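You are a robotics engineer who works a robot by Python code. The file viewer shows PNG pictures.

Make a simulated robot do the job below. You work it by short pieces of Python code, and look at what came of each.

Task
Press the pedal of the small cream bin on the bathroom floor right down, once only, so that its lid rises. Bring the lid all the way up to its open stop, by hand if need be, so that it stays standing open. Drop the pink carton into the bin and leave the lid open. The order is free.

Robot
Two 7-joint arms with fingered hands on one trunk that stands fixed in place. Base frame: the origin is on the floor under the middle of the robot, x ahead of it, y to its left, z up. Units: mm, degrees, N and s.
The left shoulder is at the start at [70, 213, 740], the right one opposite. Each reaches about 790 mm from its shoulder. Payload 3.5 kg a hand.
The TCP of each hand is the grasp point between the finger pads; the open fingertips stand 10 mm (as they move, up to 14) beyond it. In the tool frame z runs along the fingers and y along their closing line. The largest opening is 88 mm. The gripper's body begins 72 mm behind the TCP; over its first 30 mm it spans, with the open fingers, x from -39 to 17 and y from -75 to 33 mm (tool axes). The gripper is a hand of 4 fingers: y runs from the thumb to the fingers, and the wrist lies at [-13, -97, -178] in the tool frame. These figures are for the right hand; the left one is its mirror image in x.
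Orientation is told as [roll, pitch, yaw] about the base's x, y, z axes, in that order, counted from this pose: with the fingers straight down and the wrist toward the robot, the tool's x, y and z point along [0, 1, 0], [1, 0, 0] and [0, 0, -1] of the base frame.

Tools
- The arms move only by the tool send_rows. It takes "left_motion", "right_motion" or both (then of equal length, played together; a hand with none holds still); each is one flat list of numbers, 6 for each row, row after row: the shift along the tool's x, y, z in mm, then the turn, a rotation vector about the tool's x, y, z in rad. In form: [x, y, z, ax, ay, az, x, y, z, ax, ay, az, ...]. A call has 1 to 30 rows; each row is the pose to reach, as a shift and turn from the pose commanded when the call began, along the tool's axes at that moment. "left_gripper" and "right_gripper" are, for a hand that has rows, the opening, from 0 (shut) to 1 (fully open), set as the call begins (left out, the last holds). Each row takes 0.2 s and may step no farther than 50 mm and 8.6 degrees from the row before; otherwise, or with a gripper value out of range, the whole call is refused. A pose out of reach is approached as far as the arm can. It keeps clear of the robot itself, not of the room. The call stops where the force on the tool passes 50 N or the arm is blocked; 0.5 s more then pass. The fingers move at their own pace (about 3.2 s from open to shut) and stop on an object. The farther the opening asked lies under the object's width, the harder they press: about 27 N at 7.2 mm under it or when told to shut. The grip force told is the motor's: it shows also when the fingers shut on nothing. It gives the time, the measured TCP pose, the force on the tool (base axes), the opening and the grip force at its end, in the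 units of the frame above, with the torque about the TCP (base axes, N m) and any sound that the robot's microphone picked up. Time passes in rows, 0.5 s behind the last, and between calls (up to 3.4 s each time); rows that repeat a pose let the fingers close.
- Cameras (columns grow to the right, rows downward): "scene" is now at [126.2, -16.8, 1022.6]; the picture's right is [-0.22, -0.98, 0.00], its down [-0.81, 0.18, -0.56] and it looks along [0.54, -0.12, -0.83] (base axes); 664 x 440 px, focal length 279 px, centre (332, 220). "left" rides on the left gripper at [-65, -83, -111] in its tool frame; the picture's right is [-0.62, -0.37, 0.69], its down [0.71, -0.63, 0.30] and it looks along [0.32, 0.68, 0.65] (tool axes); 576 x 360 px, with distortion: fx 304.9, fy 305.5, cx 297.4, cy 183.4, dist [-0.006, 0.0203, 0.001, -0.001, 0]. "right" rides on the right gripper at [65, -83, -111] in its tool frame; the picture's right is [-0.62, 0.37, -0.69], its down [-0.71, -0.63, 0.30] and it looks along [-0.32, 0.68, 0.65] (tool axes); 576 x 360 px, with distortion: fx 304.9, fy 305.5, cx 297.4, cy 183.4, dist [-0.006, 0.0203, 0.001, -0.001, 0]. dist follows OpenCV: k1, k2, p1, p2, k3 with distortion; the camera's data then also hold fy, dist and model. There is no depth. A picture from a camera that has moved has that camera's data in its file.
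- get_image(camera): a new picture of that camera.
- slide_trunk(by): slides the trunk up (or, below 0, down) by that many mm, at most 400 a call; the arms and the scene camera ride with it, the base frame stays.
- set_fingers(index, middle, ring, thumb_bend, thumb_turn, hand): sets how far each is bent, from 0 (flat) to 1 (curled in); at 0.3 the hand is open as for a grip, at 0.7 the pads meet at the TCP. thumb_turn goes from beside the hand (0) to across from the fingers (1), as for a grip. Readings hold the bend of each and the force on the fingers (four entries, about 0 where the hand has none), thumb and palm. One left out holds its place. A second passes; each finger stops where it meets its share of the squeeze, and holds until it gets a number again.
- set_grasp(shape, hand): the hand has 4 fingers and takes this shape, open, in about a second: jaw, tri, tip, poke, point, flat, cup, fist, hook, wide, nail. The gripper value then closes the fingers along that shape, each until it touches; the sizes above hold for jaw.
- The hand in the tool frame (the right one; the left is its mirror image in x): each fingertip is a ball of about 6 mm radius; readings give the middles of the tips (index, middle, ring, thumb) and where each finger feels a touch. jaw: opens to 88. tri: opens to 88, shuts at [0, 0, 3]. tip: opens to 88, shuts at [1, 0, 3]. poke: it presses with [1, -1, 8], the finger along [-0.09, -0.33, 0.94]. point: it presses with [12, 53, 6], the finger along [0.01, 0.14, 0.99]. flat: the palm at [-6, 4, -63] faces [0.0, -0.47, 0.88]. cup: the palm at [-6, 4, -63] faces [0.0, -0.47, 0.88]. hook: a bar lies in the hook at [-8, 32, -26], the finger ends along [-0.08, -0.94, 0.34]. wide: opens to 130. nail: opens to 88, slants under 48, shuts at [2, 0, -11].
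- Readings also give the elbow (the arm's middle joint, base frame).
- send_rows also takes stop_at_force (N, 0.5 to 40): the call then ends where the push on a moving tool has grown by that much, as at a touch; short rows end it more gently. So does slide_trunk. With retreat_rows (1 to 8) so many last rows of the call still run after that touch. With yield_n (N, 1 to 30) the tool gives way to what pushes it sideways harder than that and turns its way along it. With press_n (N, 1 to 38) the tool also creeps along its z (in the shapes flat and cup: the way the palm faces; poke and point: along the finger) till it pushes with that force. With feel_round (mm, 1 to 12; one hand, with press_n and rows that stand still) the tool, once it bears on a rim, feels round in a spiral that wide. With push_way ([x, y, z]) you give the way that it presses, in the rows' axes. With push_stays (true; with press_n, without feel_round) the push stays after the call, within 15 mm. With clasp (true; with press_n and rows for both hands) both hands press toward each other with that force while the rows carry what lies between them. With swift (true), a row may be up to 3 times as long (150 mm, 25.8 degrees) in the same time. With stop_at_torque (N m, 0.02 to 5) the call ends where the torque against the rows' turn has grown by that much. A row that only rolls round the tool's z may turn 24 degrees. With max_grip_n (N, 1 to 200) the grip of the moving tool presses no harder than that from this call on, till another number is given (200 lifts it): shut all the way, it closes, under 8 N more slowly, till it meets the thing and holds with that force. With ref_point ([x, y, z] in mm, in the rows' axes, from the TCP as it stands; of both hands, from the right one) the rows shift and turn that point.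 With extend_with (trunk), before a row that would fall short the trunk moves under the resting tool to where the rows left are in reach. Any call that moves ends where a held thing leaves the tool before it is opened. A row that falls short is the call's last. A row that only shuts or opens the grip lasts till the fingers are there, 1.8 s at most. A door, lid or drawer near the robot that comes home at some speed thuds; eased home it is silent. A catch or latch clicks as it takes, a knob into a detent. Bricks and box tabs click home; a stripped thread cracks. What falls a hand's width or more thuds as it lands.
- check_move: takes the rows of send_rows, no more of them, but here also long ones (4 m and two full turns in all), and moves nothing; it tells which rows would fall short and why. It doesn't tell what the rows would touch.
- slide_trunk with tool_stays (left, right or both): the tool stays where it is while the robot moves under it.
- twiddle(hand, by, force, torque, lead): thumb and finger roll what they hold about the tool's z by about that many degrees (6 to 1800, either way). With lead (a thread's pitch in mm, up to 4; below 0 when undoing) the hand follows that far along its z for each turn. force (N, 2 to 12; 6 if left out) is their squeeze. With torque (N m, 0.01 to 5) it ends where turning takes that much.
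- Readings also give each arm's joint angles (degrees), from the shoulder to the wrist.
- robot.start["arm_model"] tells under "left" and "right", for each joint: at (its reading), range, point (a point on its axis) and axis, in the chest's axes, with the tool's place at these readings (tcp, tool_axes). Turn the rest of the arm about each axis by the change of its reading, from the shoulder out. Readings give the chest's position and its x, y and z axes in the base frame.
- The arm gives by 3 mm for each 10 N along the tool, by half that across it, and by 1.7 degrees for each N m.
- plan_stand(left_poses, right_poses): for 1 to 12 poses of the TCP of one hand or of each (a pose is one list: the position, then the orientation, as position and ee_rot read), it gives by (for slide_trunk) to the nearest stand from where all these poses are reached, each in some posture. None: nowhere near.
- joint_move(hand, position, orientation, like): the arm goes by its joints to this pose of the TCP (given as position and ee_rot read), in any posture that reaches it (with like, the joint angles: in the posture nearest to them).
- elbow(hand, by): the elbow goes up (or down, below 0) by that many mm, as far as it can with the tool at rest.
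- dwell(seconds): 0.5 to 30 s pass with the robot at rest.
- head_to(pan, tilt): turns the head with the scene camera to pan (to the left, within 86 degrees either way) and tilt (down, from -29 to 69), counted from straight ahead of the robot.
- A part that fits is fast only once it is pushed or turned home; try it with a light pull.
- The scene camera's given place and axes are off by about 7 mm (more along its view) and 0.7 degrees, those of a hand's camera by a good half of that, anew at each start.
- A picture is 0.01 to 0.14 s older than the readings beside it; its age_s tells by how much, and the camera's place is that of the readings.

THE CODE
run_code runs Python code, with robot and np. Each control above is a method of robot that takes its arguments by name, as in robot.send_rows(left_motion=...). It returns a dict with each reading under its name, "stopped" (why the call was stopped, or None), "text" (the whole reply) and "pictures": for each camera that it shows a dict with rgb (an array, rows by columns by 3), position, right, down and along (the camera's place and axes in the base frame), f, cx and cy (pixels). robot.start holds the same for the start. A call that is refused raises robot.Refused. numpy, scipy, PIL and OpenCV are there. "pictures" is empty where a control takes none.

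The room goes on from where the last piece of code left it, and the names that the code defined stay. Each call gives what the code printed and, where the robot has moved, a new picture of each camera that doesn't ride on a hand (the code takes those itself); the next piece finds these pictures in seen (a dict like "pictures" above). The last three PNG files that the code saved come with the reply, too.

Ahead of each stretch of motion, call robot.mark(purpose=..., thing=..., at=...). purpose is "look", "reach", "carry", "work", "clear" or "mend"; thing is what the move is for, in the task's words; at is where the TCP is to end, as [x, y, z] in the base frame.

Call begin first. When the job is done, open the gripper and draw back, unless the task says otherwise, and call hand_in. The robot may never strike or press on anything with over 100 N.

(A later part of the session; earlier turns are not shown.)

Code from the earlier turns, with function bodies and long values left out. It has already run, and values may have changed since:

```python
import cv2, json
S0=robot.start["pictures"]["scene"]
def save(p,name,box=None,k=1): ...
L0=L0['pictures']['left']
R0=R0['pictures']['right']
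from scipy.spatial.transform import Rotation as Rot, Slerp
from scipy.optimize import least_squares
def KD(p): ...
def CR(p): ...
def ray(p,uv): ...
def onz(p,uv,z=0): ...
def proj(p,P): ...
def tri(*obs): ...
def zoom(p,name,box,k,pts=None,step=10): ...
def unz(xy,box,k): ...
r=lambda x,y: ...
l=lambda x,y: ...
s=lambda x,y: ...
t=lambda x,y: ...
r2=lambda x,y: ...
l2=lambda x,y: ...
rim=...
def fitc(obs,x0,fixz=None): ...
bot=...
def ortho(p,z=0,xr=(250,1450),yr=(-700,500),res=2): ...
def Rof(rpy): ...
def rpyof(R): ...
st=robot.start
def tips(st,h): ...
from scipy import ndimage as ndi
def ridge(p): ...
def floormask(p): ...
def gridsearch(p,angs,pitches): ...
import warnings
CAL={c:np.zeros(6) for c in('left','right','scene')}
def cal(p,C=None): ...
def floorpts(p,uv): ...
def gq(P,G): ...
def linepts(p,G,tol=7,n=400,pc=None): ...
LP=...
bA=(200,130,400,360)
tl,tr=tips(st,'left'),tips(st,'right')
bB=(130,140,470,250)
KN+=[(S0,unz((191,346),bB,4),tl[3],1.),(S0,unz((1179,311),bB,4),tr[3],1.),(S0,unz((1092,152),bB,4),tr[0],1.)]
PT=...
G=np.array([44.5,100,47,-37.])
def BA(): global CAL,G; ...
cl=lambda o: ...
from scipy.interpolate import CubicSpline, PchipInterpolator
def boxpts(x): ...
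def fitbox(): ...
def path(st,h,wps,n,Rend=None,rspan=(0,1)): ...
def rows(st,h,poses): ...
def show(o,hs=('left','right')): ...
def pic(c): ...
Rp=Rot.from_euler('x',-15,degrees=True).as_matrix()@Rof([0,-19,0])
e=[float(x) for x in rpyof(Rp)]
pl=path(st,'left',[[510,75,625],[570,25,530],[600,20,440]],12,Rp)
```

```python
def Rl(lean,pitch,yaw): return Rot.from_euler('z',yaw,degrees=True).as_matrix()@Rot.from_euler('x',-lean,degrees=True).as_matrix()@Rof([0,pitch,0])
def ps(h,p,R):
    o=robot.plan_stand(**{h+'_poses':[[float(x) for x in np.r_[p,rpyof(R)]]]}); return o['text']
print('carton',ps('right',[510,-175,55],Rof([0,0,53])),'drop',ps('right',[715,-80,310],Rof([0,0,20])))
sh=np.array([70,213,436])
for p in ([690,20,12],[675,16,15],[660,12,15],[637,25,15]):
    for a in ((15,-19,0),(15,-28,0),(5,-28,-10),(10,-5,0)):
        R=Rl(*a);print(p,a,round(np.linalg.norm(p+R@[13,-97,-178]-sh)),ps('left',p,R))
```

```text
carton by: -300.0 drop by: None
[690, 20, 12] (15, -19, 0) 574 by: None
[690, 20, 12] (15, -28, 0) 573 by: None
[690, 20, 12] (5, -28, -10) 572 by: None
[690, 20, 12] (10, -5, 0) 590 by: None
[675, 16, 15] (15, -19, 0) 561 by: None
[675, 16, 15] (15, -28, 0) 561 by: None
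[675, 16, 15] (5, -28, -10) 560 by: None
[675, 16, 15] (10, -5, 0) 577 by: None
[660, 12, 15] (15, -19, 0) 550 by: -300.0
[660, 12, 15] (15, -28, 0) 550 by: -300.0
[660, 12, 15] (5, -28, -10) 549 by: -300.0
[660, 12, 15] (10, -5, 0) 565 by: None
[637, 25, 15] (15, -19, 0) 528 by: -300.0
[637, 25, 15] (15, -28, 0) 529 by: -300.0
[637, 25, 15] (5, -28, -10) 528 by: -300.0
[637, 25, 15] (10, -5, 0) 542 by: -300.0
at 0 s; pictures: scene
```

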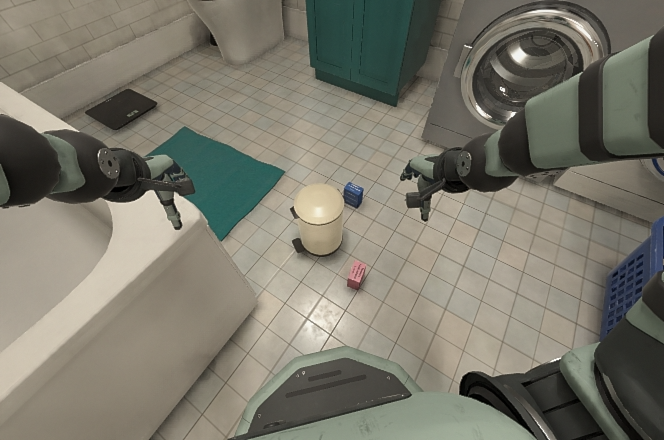

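```python
def cm(h,poses,dz=300,s_=None):
    return robot.check_move(**{h+'_motion':rows(s_ or st,h,[(np.array(p,float)+[0,0,dz],R) for p,R in poses])})['text'].split('fingertips')[0]
for p in ([690,20,12],[675,16,15],[720,20,0]):
    for a in ((15,-19,0),(10,-25,-5)):
        R=Rl(*a);print(p,a,round(np.linalg.norm(p+R@[13,-97,-178]-sh)),cm('left',[([600,20,140],R),(p,R)]))
print('point')
for a in ((10,-5,0),(10,-15,0),(5,-15,-5),(10,0,0)):
    R=Rl(*a);p=np.array([682,18,15])-R@[-12,53,6];print(p,a,round(np.linalg.norm(p+R@[13,-97,-178]-sh)),ps('left',p,R),cm('left',[([600,20,140],R),(p,R)]))
```

```text
[690, 20, 12] (15, -19, 0) 574 every row is in reach
left 
[690, 20, 12] (10, -25, -5) 573 every row is in reach
left 
[675, 16, 15] (15, -19, 0) 561 every row is in reach
left 
[675, 16, 15] (10, -25, -5) 560 every row is in reach
left 
[720, 20, 0] (15, -19, 0) 605 left hand would fall short: row 2 (row 2: the arm is stretched; short by 16.0 mm and 0.0 degrees; the last pose is in reach with the trunk moved by -150.0 mm; with extend_with the robot looks for a place from which the rows are in reach)
left 
[720, 20, 0] (10, -25, -5) 603 left hand would fall short: row 2 (row 2: the arm is stretched; short by 14.0 mm and 0.0 degrees; the last pose is in reach with the trunk moved by -150.0 mm; with extend_with the robot looks for a place from which the rows are in reach)
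left 
point
[628.68  30.05  14.25] (10, -5, 0) 534 by: -300.0 every row is in reach
left 
[629.25  28.44   5.11] (10, -15, 0) 530 by: -300.0 every row is in reach
left 
[630.44  33.82   6.06] (5, -15, -5) 530 by: -300.0 every row is in reach
left 
[629.    30.86  18.83] (10, 0, 0) 541 by: -300.0 every row is in reach
left
at 0 s; pictures: scene
```

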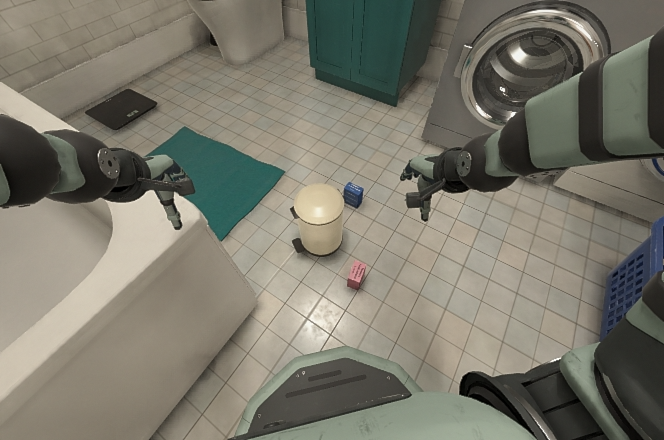

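```python
robot.mark(purpose='reach',thing='pedal of the small cream bin',at=[680,17,60])
o=robot.set_grasp(shape='poke',hand='left'); show(o,('left',))
pl=path(o,'left',[[510,75,625],[570,25,530],[600,20,440]],12,Rp)
o=robot.send_rows(left_motion=rows(o,'left',pl)); show(o)
o1=o;L1=pic('left');S1=pic('scene');save(L1,'l1.png',k=2)
```

```text
stopped None t 1.6
left {'position': [470.3, 183.4, 649.1], 'ee_rot': [0.0, 0.0, 0.0], 'ft_force': [0.5, -0.3, -0.4], 'torque': [-0.05, -0.02, 0.01], 'width': 0.1, 'finger_force': 0.1, 'shape': 'poke', 'bend': [0.67, 0.9, 0.91, 1.0, 0.91], 'finger forces': [0.0, 0.0, 0.1, 0.0, 0.0, 0.1], 'fingertips': [[-2.3, 4.1, 4.2], [8.3, -2.6, -35.2], [20.8, -6.7, -41.1], [-10.8, 1.5, -30.8]], 'joint angles': [169.3, 1.3, 5.2, 127.0, 4.7, -5.4, 2.2], 'elbow': [154.2, 216.0, 1026.0]}
{'trunk travel left (down, up)': [-303.0, 537.0], 'chest position': [1.5, 0.3, 738.5], 'chest axes': [[1.0, 0.0, -0.0022], [0.0, 1.0, 0.0001], [0.0022, -0.0001, 1.0]], 'head pan, tilt': [-12.7, 56.0]}
stopped None t 5.1
left {'position': [599.8, 20.4, 440.5], 'ee_rot': [-15.4, -18.5, 4.8], 'ft_force': [-0.1, -0.6, -0.4], 'torque': [-0.01, 0.03, 0.03], 'width': 0.1, 'finger_force': 0.0, 'shape': 'poke', 'bend': [0.71, 0.93, 0.95, 1.0, 1.0], 'finger forces': [0.0, 0.0, 0.0, 0.0, 0.1, 0.1], 'fingertips': [[-2.1, 1.7, 3.3], [6.9, -3.0, -39.0], [20.5, -5.9, -45.9], [-5.2, -2.3, -34.2]], 'joint angles': [113.8, -10.3, 21.0, 94.9, 19.1, 38.7, 21.1], 'elbow': [344.1, 150.6, 829.9]}
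right {'position': [429.2, -232.2, 601.1], 'ee_rot': [-0.1, 0.1, 0.0], 'ft_force': [-0.1, 0.7, -0.5], 'torque': [-0.02, -0.02, -0.02], 'width': 87.7, 'finger_force': 0.0, 'shape': 'jaw', 'bend': [0.3, 0.3, 0.3, 0.3, 0.97], 'finger forces': [0.1, 0.1, 0.1, 0.1, 0.0, 0.0], 'fingertips': [[4.7, 48.6, 1.7], [-9.2, 49.8, 3.3], [-23.0, 49.9, 0.0], [-0.1, -49.9, 0.1]], 'joint angles': [167.4, 0.8, -8.7, 138.0, -6.2, 7.3, -7.0], 'elbow': [161.9, -220.4, 1019.5]}
{'trunk travel left (down, up)': [-303.0, 537.0], 'chest position': [2.2, -0.2, 739.3], 'chest axes': [[1.0, 0.0, -0.003], [0.0, 1.0, 0.0006], [0.003, -0.0006, 1.0]], 'head pan, tilt': [-12.7, 56.0]}
at 5 s; pictures: scene, l1.png
```

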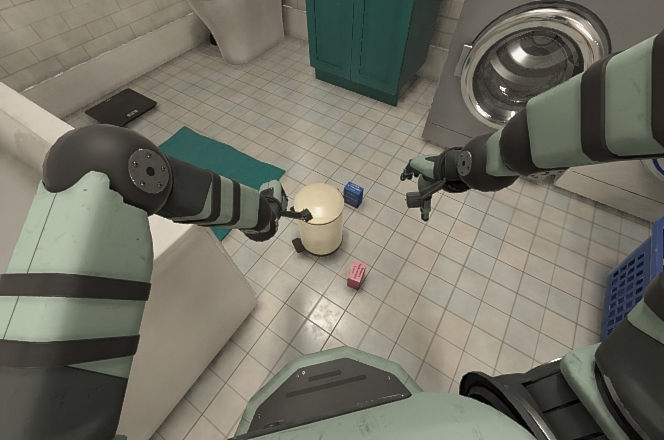

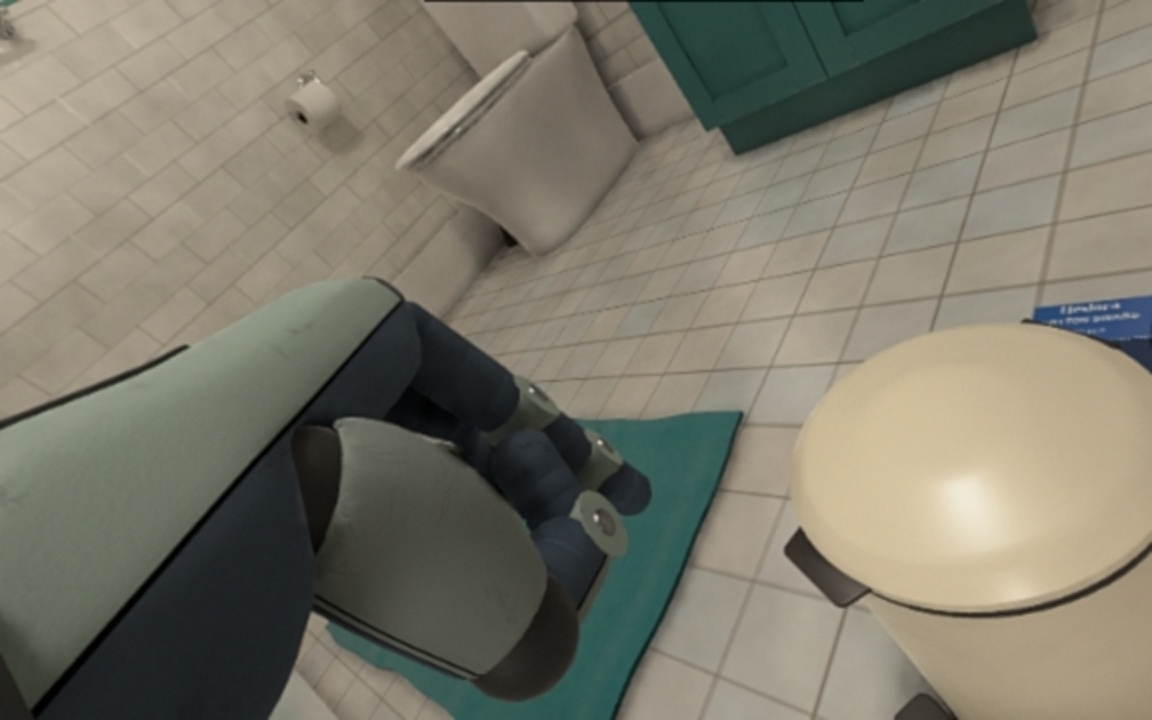

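```python
robot.mark(purpose='reach',thing='pedal of the small cream bin',at=[600,20,140])
o=robot.slide_trunk(by=-300); show(o)
o2=o;L2=pic('left');S2=pic('scene');R2=pic('right');save(L2,'l2.png',k=2);save(R2,'r2.png',k=2);zoom(S2,'s2.png',(240,100,400,270),6)
```

```text
stopped None t 9.1
left {'position': [598.1, 20.8, 140.0], 'ee_rot': [-15.4, -18.5, 4.8], 'ft_force': [0.4, 0.3, 0.5], 'torque': [0.0, -0.01, 0.01], 'width': 0.1, 'finger_force': 0.1, 'shape': 'poke', 'bend': [0.71, 0.93, 0.95, 1.0, 1.0], 'finger forces': [0.0, 0.0, 0.0, 0.0, 0.0, 0.0], 'fingertips': [[-2.1, 1.7, 3.3], [6.9, -3.0, -39.0], [20.5, -5.9, -45.9], [-5.2, -2.3, -34.2]], 'joint angles': [113.9, -10.2, 21.0, 95.0, 19.1, 38.7, 21.0], 'elbow': [342.7, 147.8, 533.4]}
right {'position': [428.6, -231.3, 301.3], 'ee_rot': [0.0, 0.1, 0.0], 'ft_force': [0.0, -0.4, 0.3], 'torque': [0.03, -0.01, 0.02], 'width': 87.7, 'finger_force': 0.1, 'shape': 'jaw', 'bend': [0.3, 0.3, 0.3, 0.3, 0.97], 'finger forces': [0.1, 0.1, 0.0, 0.1, 0.1, 0.0], 'fingertips': [[4.7, 48.6, 1.7], [-9.2, 49.8, 3.3], [-23.0, 49.9, 0.0], [-0.1, -49.9, 0.1]], 'joint angles': [167.3, 0.8, -8.8, 137.9, -6.2, 7.3, -7.1], 'elbow': [162.2, -220.5, 721.0]}
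{'trunk travel left (down, up)': [-3.0, 837.0], 'chest position': [2.7, -0.7, 438.1], 'chest axes': [[1.0, 0.0, -0.003], [0.0, 1.0, 0.0007], [0.003, -0.0007, 1.0]], 'head pan, tilt': [-12.7, 56.0]}
at 9 s; pictures: scene, l2.png, r2.png, s2.png
```

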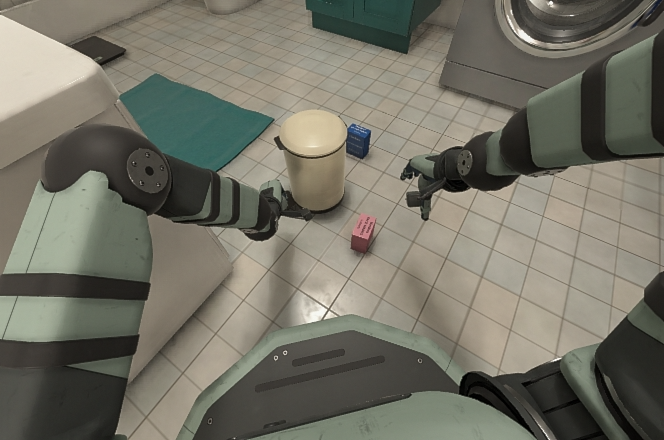

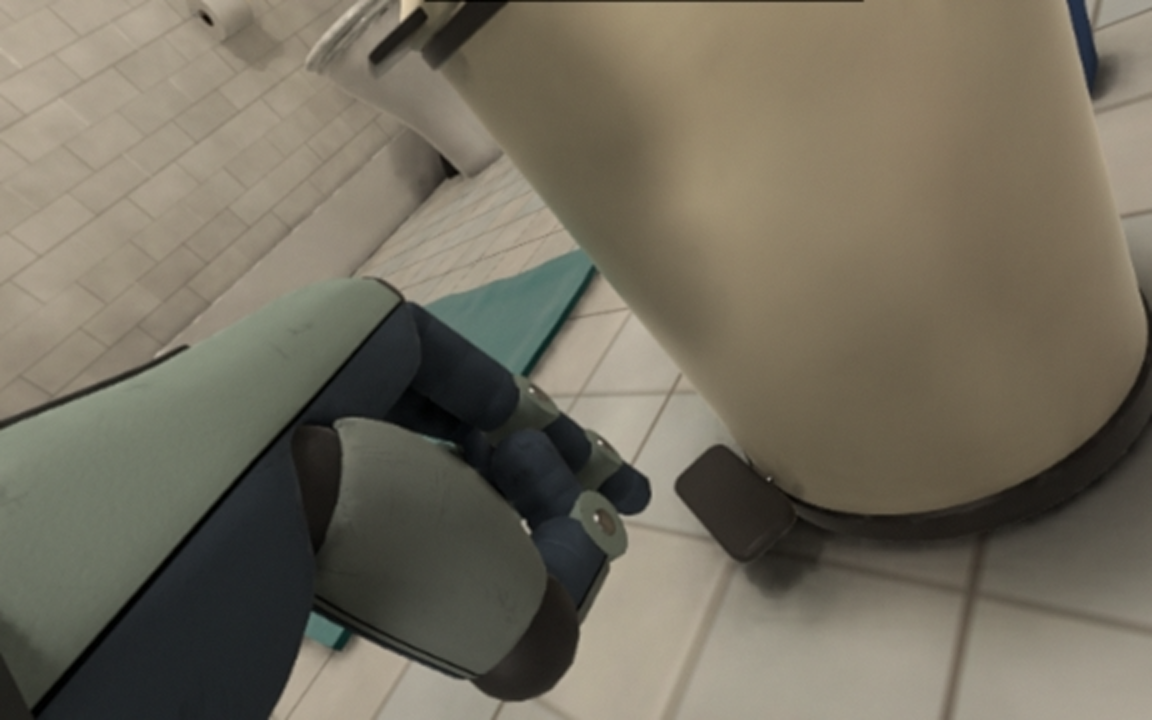

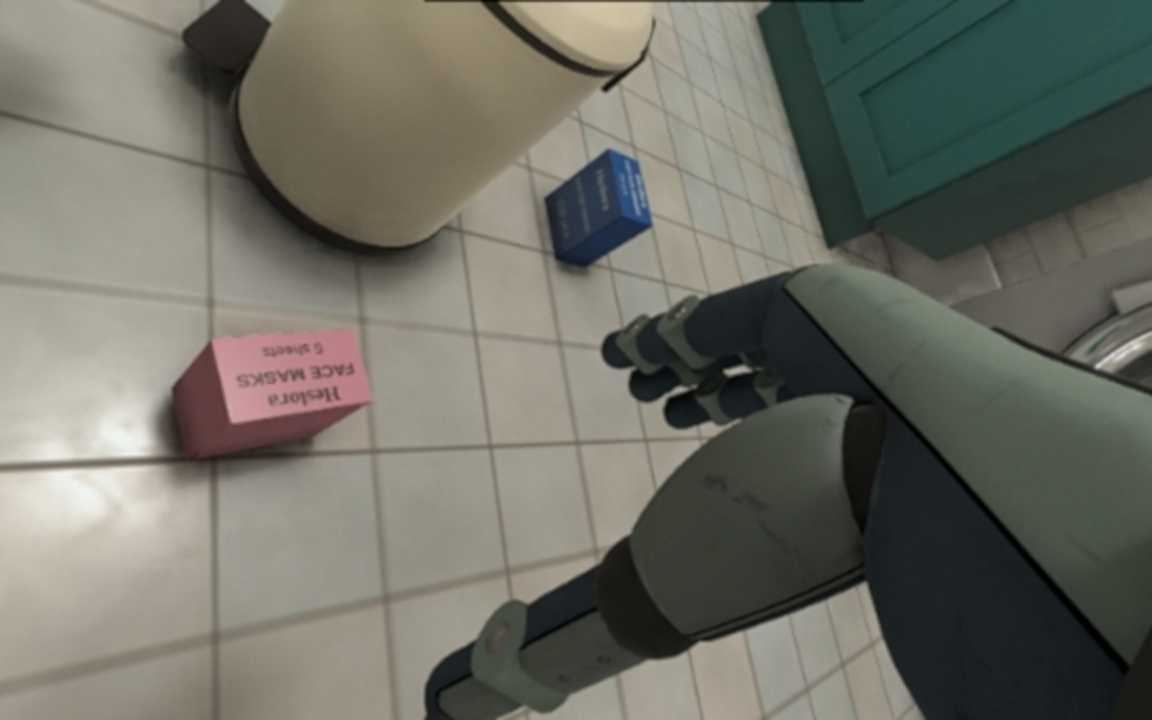

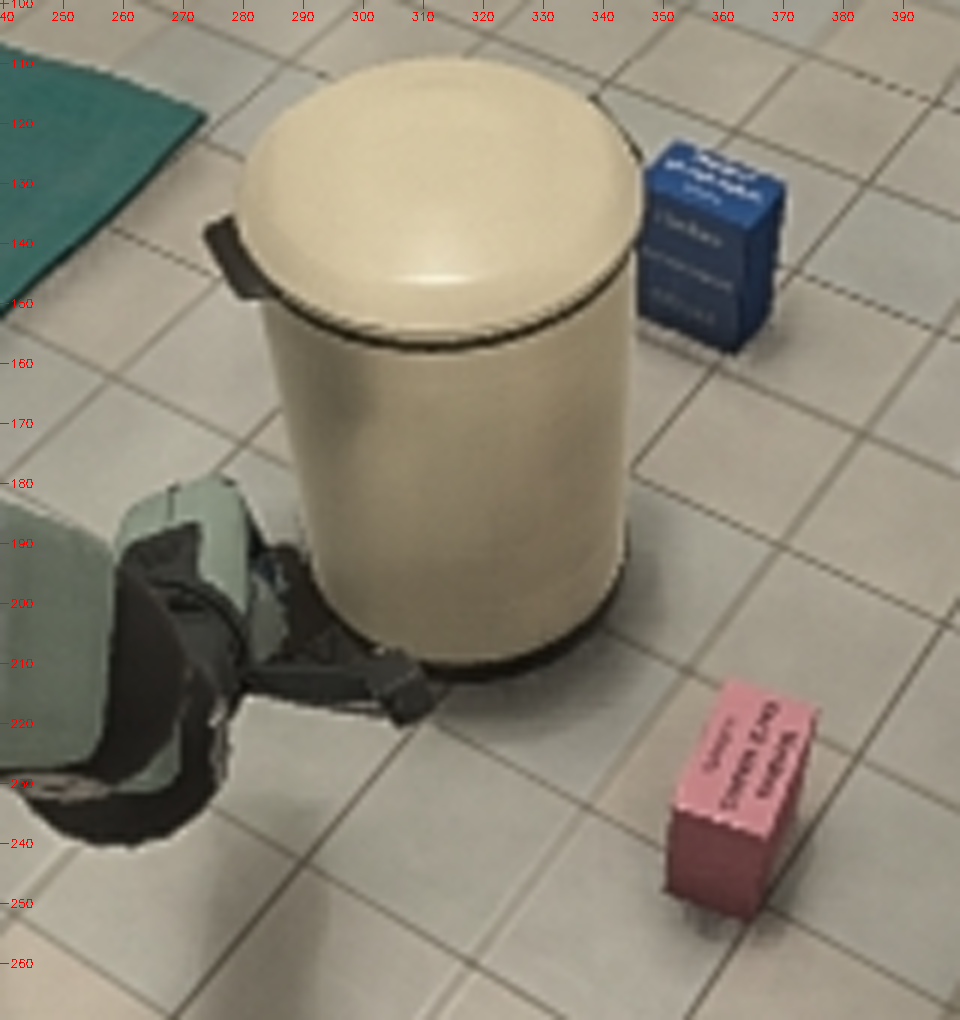

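```python
def h2(p): return lambda x,y:(p,(x/2-.5,y/2-.5))
l1_,l2_,r2_=h2(L1),h2(L2),h2(R2); s2_=lambda x,y:(S2,unz((x,y),(240,100,400,270),6))
PT['mat']+=[l1_(743,411),s2_(208,117)]
PT['tabF']+=[l1_(782,551),s2_(200,230)];PT['tabN']+=[l1_(841,609),s2_(240,302)]
PT['pedF']+=[l2_(672,485)];PT['pedN']+=[l2_(742,565),r2_(179,34)]
PT['hF']+=[l1_(1024,320),s2_(592,95)]
for n,a,b in (('c1',(356,330),(730,680)),('c2',(371,402),(822,703)),('c3',(230,423),(768,838)),('c4',(212,339),(671,808)),('c4b',(173,388),(665,890)),('c3b',(189,460),(750,921))):
    PT[n]+=[r2_(*a),s2_(*b)]
for p in (L1,S2,R2): LP.append(linepts(p,G,pc=cal(p),tol=6))
KN.append((L2,(629/2-.5,492/2-.5),tips(o2,'left')[0],1.5))
W=BA();BX=fitbox()
rim+=[l1_(900,605),l1_(1000,613),l1_(1100,583),s2_(300,315),s2_(430,347),s2_(560,318),s2_(630,250),r2_(510,22),r2_(590,70)]
print(fitc(cl(rim),[700,-100,90,260]))
bot2=[l2_(830,533),l2_(900,541),l2_(1000,531),l2_(1100,480),r2_(230,110),r2_(260,195),r2_(330,245),r2_(400,252),s2_(460,682),s2_(560,655),s2_(615,600)]
print(fitc(cl(bot2),[700,-100,90,0],0))
zp=(W['pedF'][2]+W['pedN'][2])/2
print([onz(*x,zp) for x in cl([l2_(672,485),l2_(742,565),l2_(802,511),l2_(722,440)])])
zoom(cal(L2),'l2z.png',(290,200,430,310),7,pts=[W['pedF'],W['pedN'],[680,17,zp],tips(o2,'left')[0]])
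zoom(cal(R2),'r2z.png',(70,0,350,130),4,pts=[W['pedF'],W['pedN'],[680,17,zp],W['hF']])
```

```text
{'left': array([ 0.31, -3.59,  1.39,  0.26,  0.07,  0.1 ]), 'right': array([ 0.05,  0.01, -0.92, -0.14, -0.06,  0.16]), 'scene': array([-6.25, -4.1 ,  4.4 , -0.31, -0.76, -0.13])} [ 44.79  99.92  49.07 -34.85] 0.3992699378173336
mat [1126.15   21.42    7.76] [8.16 1.65 7.27] [0.1, 0.6, 0.3, 0.5, 0.2]
tabF [712.83  20.78 251.24] [2.26 0.85 2.66] [0.4, 0.1, 0.2, 0.4, 0.3]
tabN [667.69   8.75 250.05] [1.97 0.77 2.77] [0.8, 0.1, 0.4, 0.2, 0.4]
pedF [715.63  42.71  32.55] [2.33 1.08 2.58] [0.3, 0.7, 0.5, 0.6]
pedN [653.51  26.16  31.83] [2.13 1.07 2.65] [1.2, 0.8, 0.4, 0.7, 0.1]
hF [ 760.75 -158.63  253.83] [2.92 1.39 2.99] [0.6, 0.6, 0.2, 0.5, 0.3]
c1 [ 551.5 -178.5   87.8] [2.84 0.93 5.03] [0.4, 0.2, 0.2, 0.6]
c2 [ 527.39 -213.72   84.42] [3.02 1.24 6.3 ] [0.8, 0.5, 0.7, 1.3]
c3 [ 464.04 -170.48   92.26] [2.01 0.84 5.31] [0.5, 0.2, 0.1, 0.3]
c4 [ 492.21 -135.36   84.51] [2.15 0.85 4.99] [0.9, 0.1, 0.3, 0.4]
c4b [ 490.14 -136.68    6.85] [2.38 0.94 6.6 ] [0.4, 0.4, 0.0, 0.4]
c3b [ 464.67 -171.58    9.92] [2.18 0.98 7.01] [0.6, 0.4, 0.4, 0.4]
[ 509.9  -174.92  -35.31   74.26   43.52   84.45] 1.257039667593773
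(array([716.96, -81.82,  86.09, 241.23]), array([ 0.07,  0.73,  0.99, -0.54, -0.48, -0.96, -0.61, -0.54, -0.68,  0.36, -0.04, -0.62,  0.09,  0.24,  0.84,  0.08,  0.27, -0.01, -0.47,  0.75,  0.6 ,
        0.66, -0.73]))
(array([718.71, -80.5 ,  86.27,   0.  ]), array([ 1.18, -0.88,  1.09,  1.59, -0.58,  1.37,  0.23, -0.72, -2.55, -1.74,  1.01]))
[array([715.58,  43.26,  32.19]), array([652.79,  26.52,  32.19]), array([660.35,  -5.25,  32.19]), array([723.34,  10.6 ,  32.19])]
at 9 s; pictures: l2z.png, r2z.png
```

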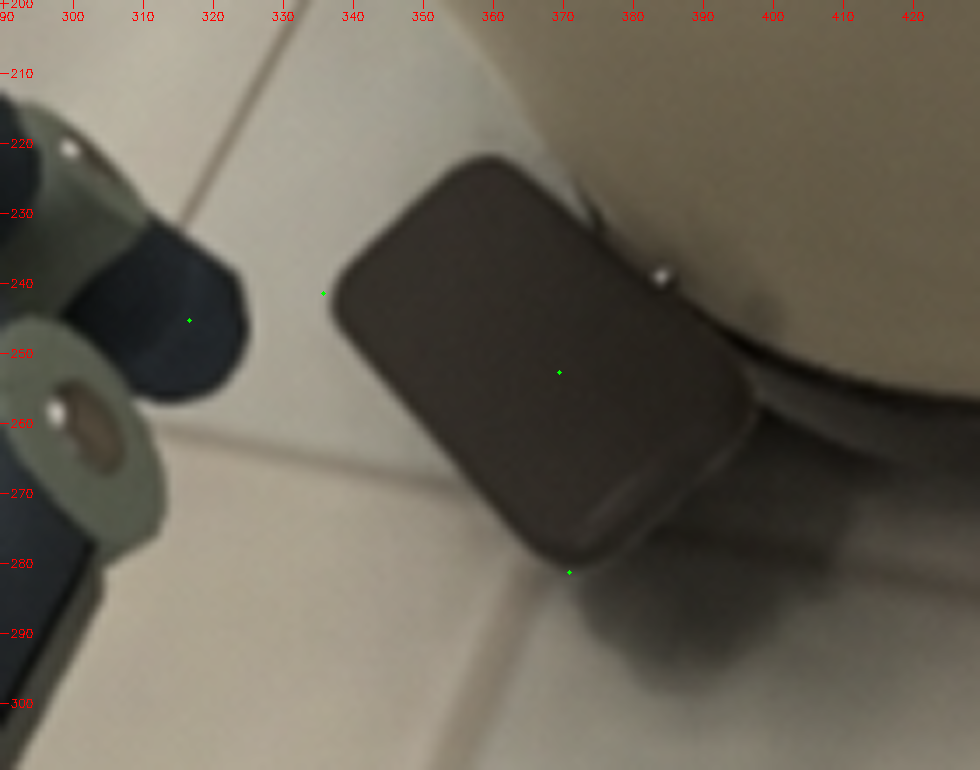

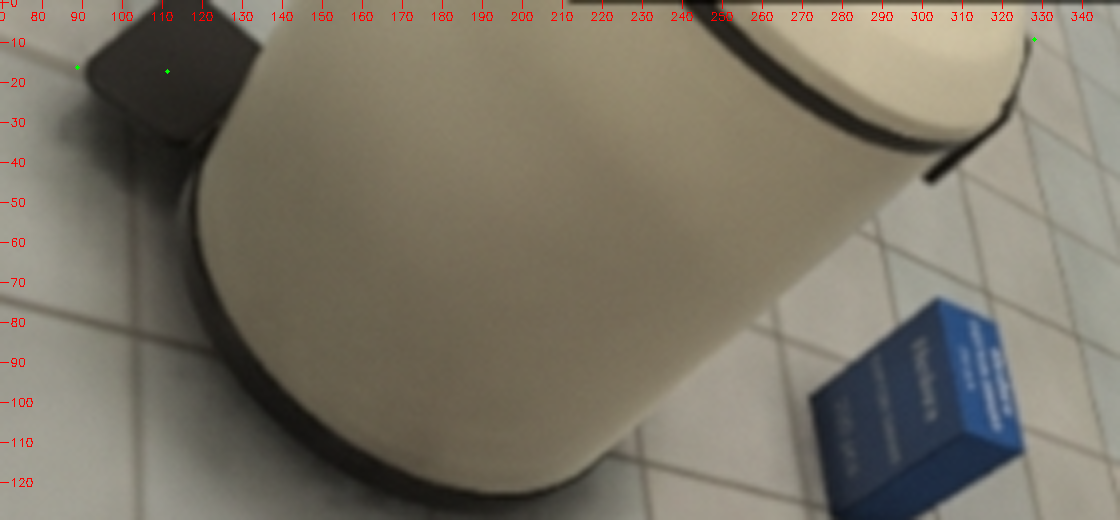

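```python
robot.mark(purpose='reach',thing='pedal of the small cream bin',at=[682,21,52])
pl=path(o,'left',[[650,22,103],[682,21.5,52]],8)
o=robot.send_rows(left_motion=rows(o,'left',pl)); show(o,('left',))
o3=o;L3=pic('left');R3=pic('right');print(tips(o,'left'))
tp=tips(o,'left')[0]
zoom(cal(L3),'l3z.png',(230,150,450,350),4,pts=[W['pedF'],W['pedN'],[tp[0],tp[1],35],tp])
zoom(cal(R3),'r3z.png',(50,0,350,130),4,pts=[W['pedF'],W['pedN'],[tp[0],tp[1],35],tp])
```

```text
stopped None t 11.0
left {'position': [682.7, 21.5, 52.6], 'ee_rot': [-15.5, -18.4, 4.8], 'ft_force': [-0.2, -0.3, -0.7], 'torque': [-0.01, -0.02, 0.0], 'width': 0.1, 'finger_force': 0.0, 'shape': 'poke', 'bend': [0.71, 0.93, 0.95, 1.0, 1.0], 'finger forces': [0.0, 0.0, 0.1, 0.0, 0.0, 0.1], 'fingertips': [[-2.1, 1.7, 3.3], [6.9, -3.0, -39.0], [20.5, -5.9, -45.9], [-5.2, -2.3, -34.2]], 'joint angles': [89.2, -12.2, 12.4, 55.4, 9.3, 24.3, 11.9], 'elbow': [356.1, 146.0, 408.2]}
{'trunk travel left (down, up)': [-3.0, 837.0], 'chest position': [2.9, -0.7, 438.6], 'chest axes': [[1.0, 0.0, -0.0034], [0.0, 1.0, 0.0006], [0.0034, -0.0006, 1.0]], 'head pan, tilt': [-12.7, 56.0]}
[[685.37  18.81  50.65]
 [667.19  37.33  85.56]
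 [662.25  51.92  87.51]
 [669.38  24.52  84.46]]
at 11 s; pictures: scene, l3z.png, r3z.png
```

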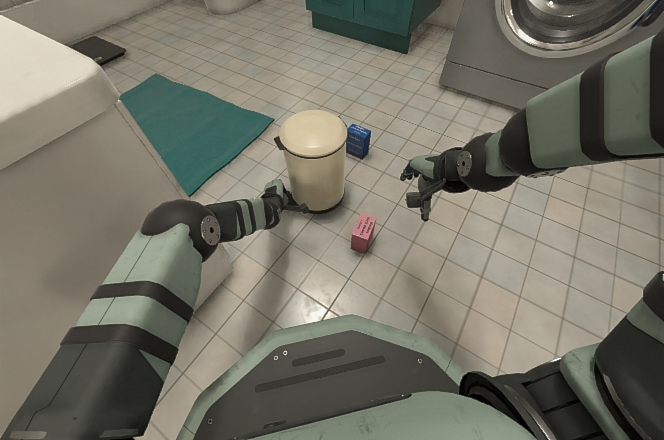

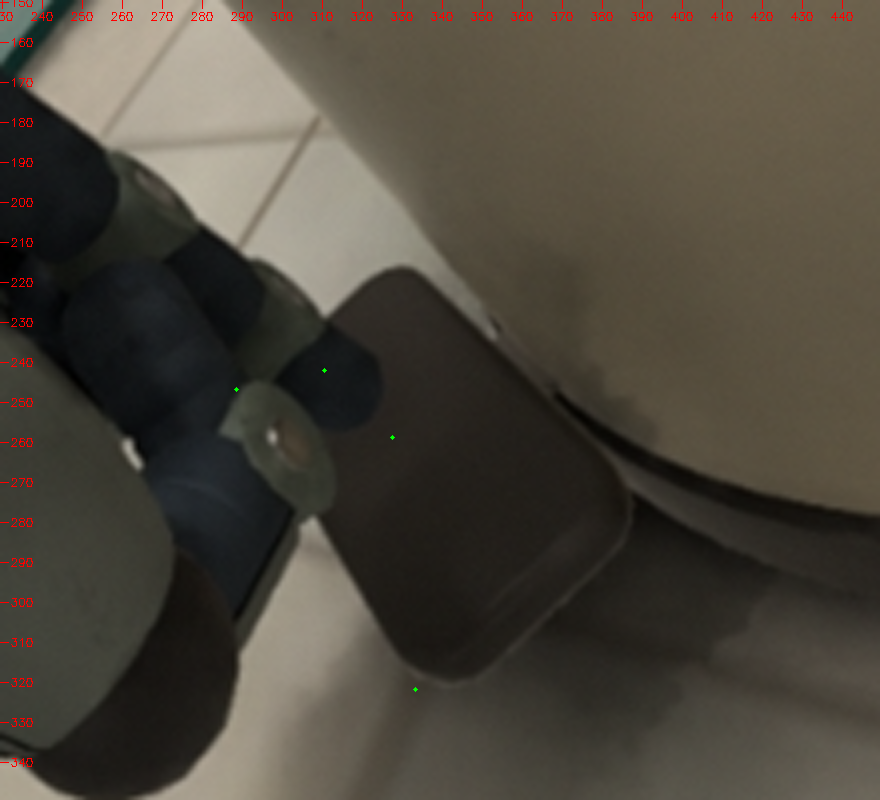

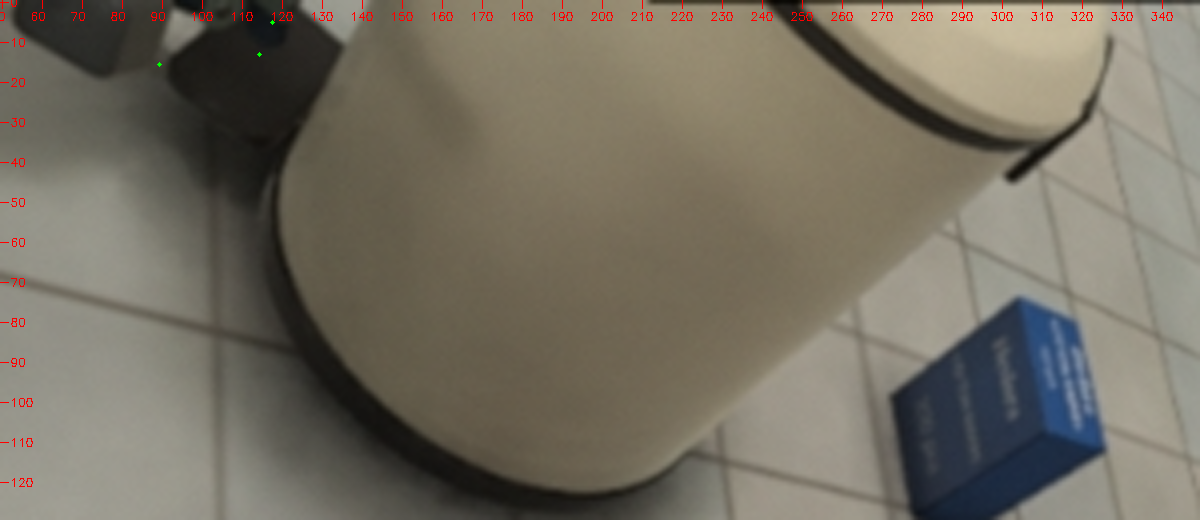

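```python
def line(o,h,d,n,hold=0):
    R=Rof(o[h+'_ee_rot']);v=R.T@np.array(d,float)
    return [float(x) for i in list(range(1,n+1))+[n]*hold for x in np.r_[v*i/n,0,0,0]]
robot.mark(purpose='work',thing='pedal of the small cream bin',at=[682,21,22])
o=robot.send_rows(left_motion=line(o,'left',[0,0,-22],7)); show(o,('left',))
o4=o;L4=pic('left');R4=pic('right');S4=pic('scene');print(tips(o,'left')[0])
zoom(L4,'l4z.png',(230,150,450,350),4);zoom(R4,'r4z.png',(50,0,350,130),4);zoom(S4,'s4z.png',(240,50,400,230),5)
```

```text
stopped None t 12.9
left {'position': [683.6, 21.7, 31.9], 'ee_rot': [-15.5, -18.6, 4.9], 'ft_force': [-0.6, 1.4, 5.1], 'torque': [0.02, 0.03, -0.04], 'width': 0.1, 'finger_force': 0.1, 'shape': 'poke', 'bend': [0.71, 0.93, 0.95, 1.0, 1.0], 'finger forces': [4.6, 0.0, 0.0, 0.0, 0.0, 0.1], 'fingertips': [[-1.4, 0.8, 1.5], [6.9, -3.0, -39.0], [20.5, -5.9, -45.9], [-5.2, -2.3, -34.2]], 'touch': [[2.1, 1.6, 8.2], None, None, None], 'joint angles': [84.2, -12.5, 11.4, 49.2, 8.7, 23.2, 11.1], 'elbow': [349.1, 144.7, 383.0]}
{'trunk travel left (down, up)': [-3.0, 837.0], 'chest position': [2.5, -0.7, 438.6], 'chest axes': [[1.0, 0.0001, -0.0024], [-0.0001, 1.0, 0.0007], [0.0024, -0.0007, 1.0]], 'head pan, tilt': [-12.7, 56.0]}
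[684.85  20.05  31.14]
at 13 s; pictures: scene, l4z.png, r4z.png, s4z.png
```

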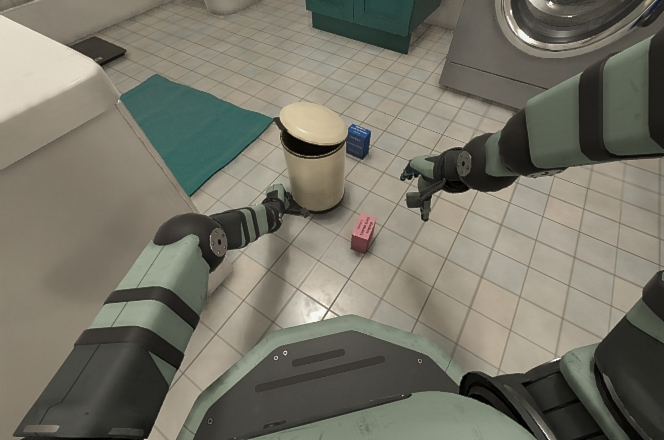

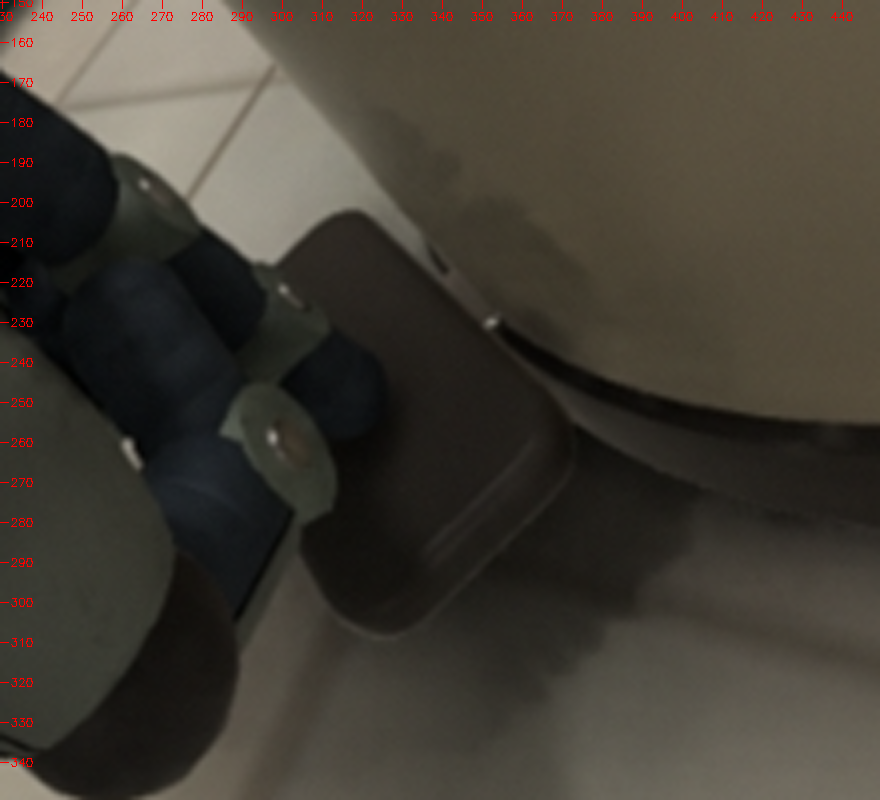

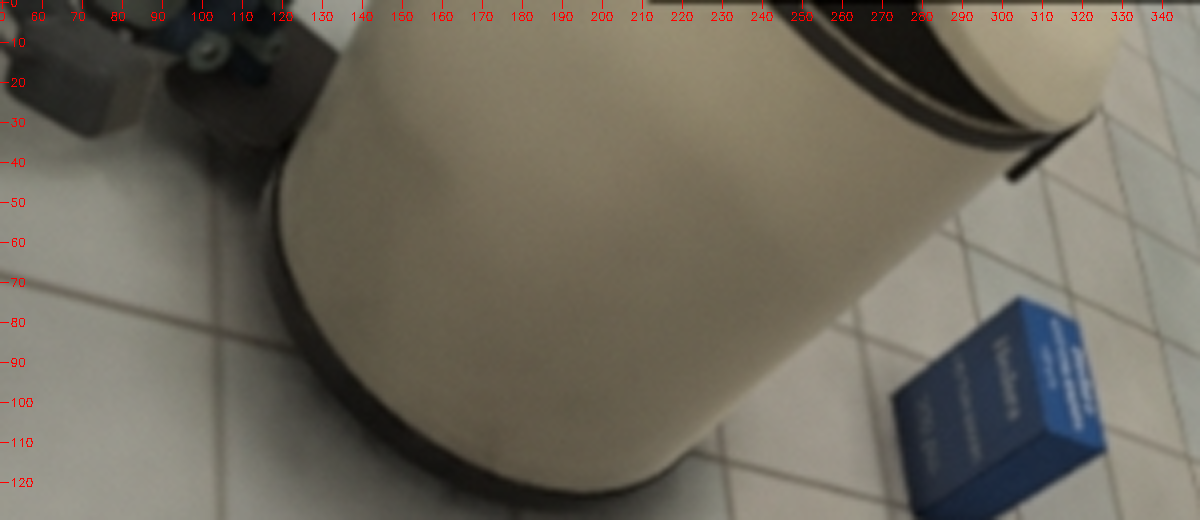

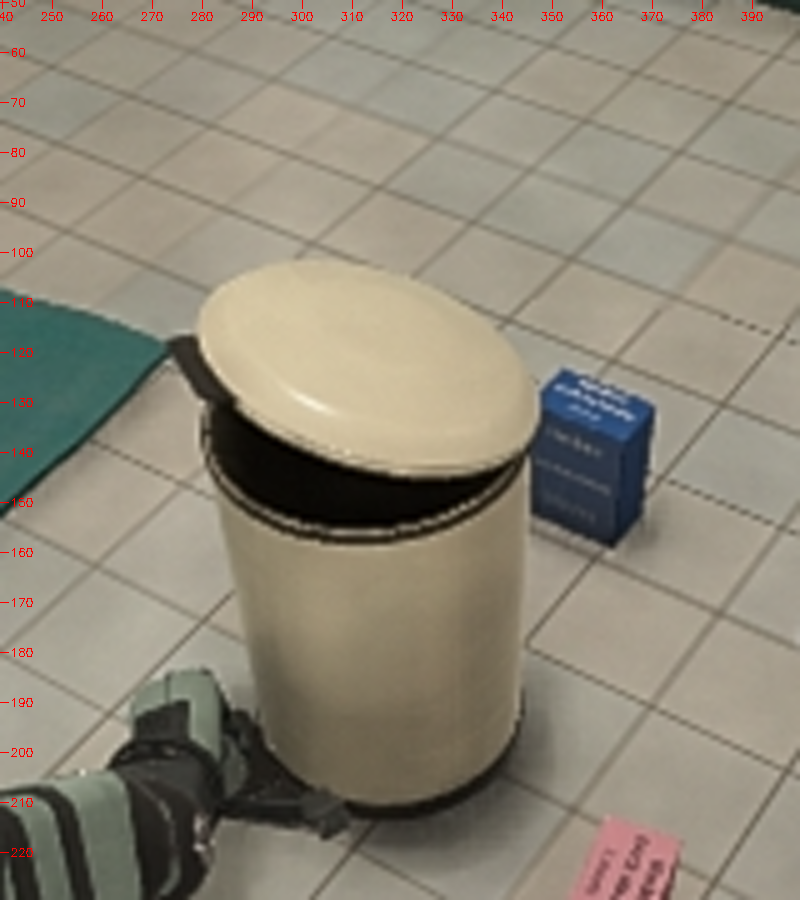

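```python
pw=[float(x) for x in Rof(o['left_ee_rot']).T@[0,0,-1]]
o=robot.send_rows(left_motion=[0.]*6*14,press_n=12,push_way=pw,push_stays=True); show(o,('left',)); print(o['text'][:500])
o5=o;L5=pic('left');R5=pic('right');S5=pic('scene');print(tips(o,'left')[0])
zoom(L5,'l5z.png',(230,150,450,350),4);zoom(R5,'r5z.png',(50,0,350,130),4);zoom(S5,'s5z.png',(240,30,400,230),5)
```

```text
stopped None t 15.9
left {'position': [684.9, 20.3, 17.6], 'ee_rot': [-16.1, -18.9, 5.1], 'ft_force': [-2.8, 1.1, 11.7], 'mean force': [-1.94, 0.23, 7.02], 'still pressing with': 12, 'torque': [-0.01, -0.01, 0.0], 'width': 0.1, 'finger_force': 0.1, 'shape': 'poke', 'bend': [0.71, 0.93, 0.95, 1.0, 1.0], 'finger forces': [12.2, 0.0, 0.0, 0.1, 0.0, 0.0], 'fingertips': [[-1.7, -1.8, 2.0], [6.9, -3.0, -39.0], [20.5, -5.9, -45.9], [-5.2, -2.3, -34.2]], 'touch': [[1.2, 1.1, 6.0], None, None, None], 'joint angles': [79.7, -12.6, 10.6, 43.4, 7.7, 22.2, 10.4], 'elbow': [347.1, 145.8, 362.3]}
{'trunk travel left (down, up)': [-3.0, 837.0], 'chest position': [-0.4, -0.9, 440.1], 'chest axes': [[1.0, 0.0, -0.0012], [0.0, 1.0, 0.0007], [0.0012, -0.0007, 1.0]], 'head pan, tilt': [-12.7, 56.0], 'heard': 'click'}
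time_s: 15.9
left_position: [684.9, 20.3, 17.6]
left_ee_rot: [-16.1, -18.9, 5.1]
left_ft_force: [-2.8, 1.1, 11.7]
left_mean force: [-1.94, 0.23, 7.02]
left_still pressing with: 12
left_torque: [-0.01, -0.01, 0.0]
left_width: 0.1
left_finger_force: 0.1
left_shape: poke
left_bend: [0.71, 0.93, 0.95, 1.0, 1.0]
left_finger forces: [12.2, 0.0, 0.0, 0.1, 0.0, 0.0]
left_fingertips: [[-1.7, -1.8, 2.0], [6.9, -3.0, -39.0], [20.5, -5.9, -45.9], [-5.2, -2.3, -34.2]]
left_touch: [[1.2, 1.1, 6.0], -, -, -]
l
[683.87  18.01  15.65]
at 16 s; pictures: scene, l5z.png, r5z.png, s5z.png
```

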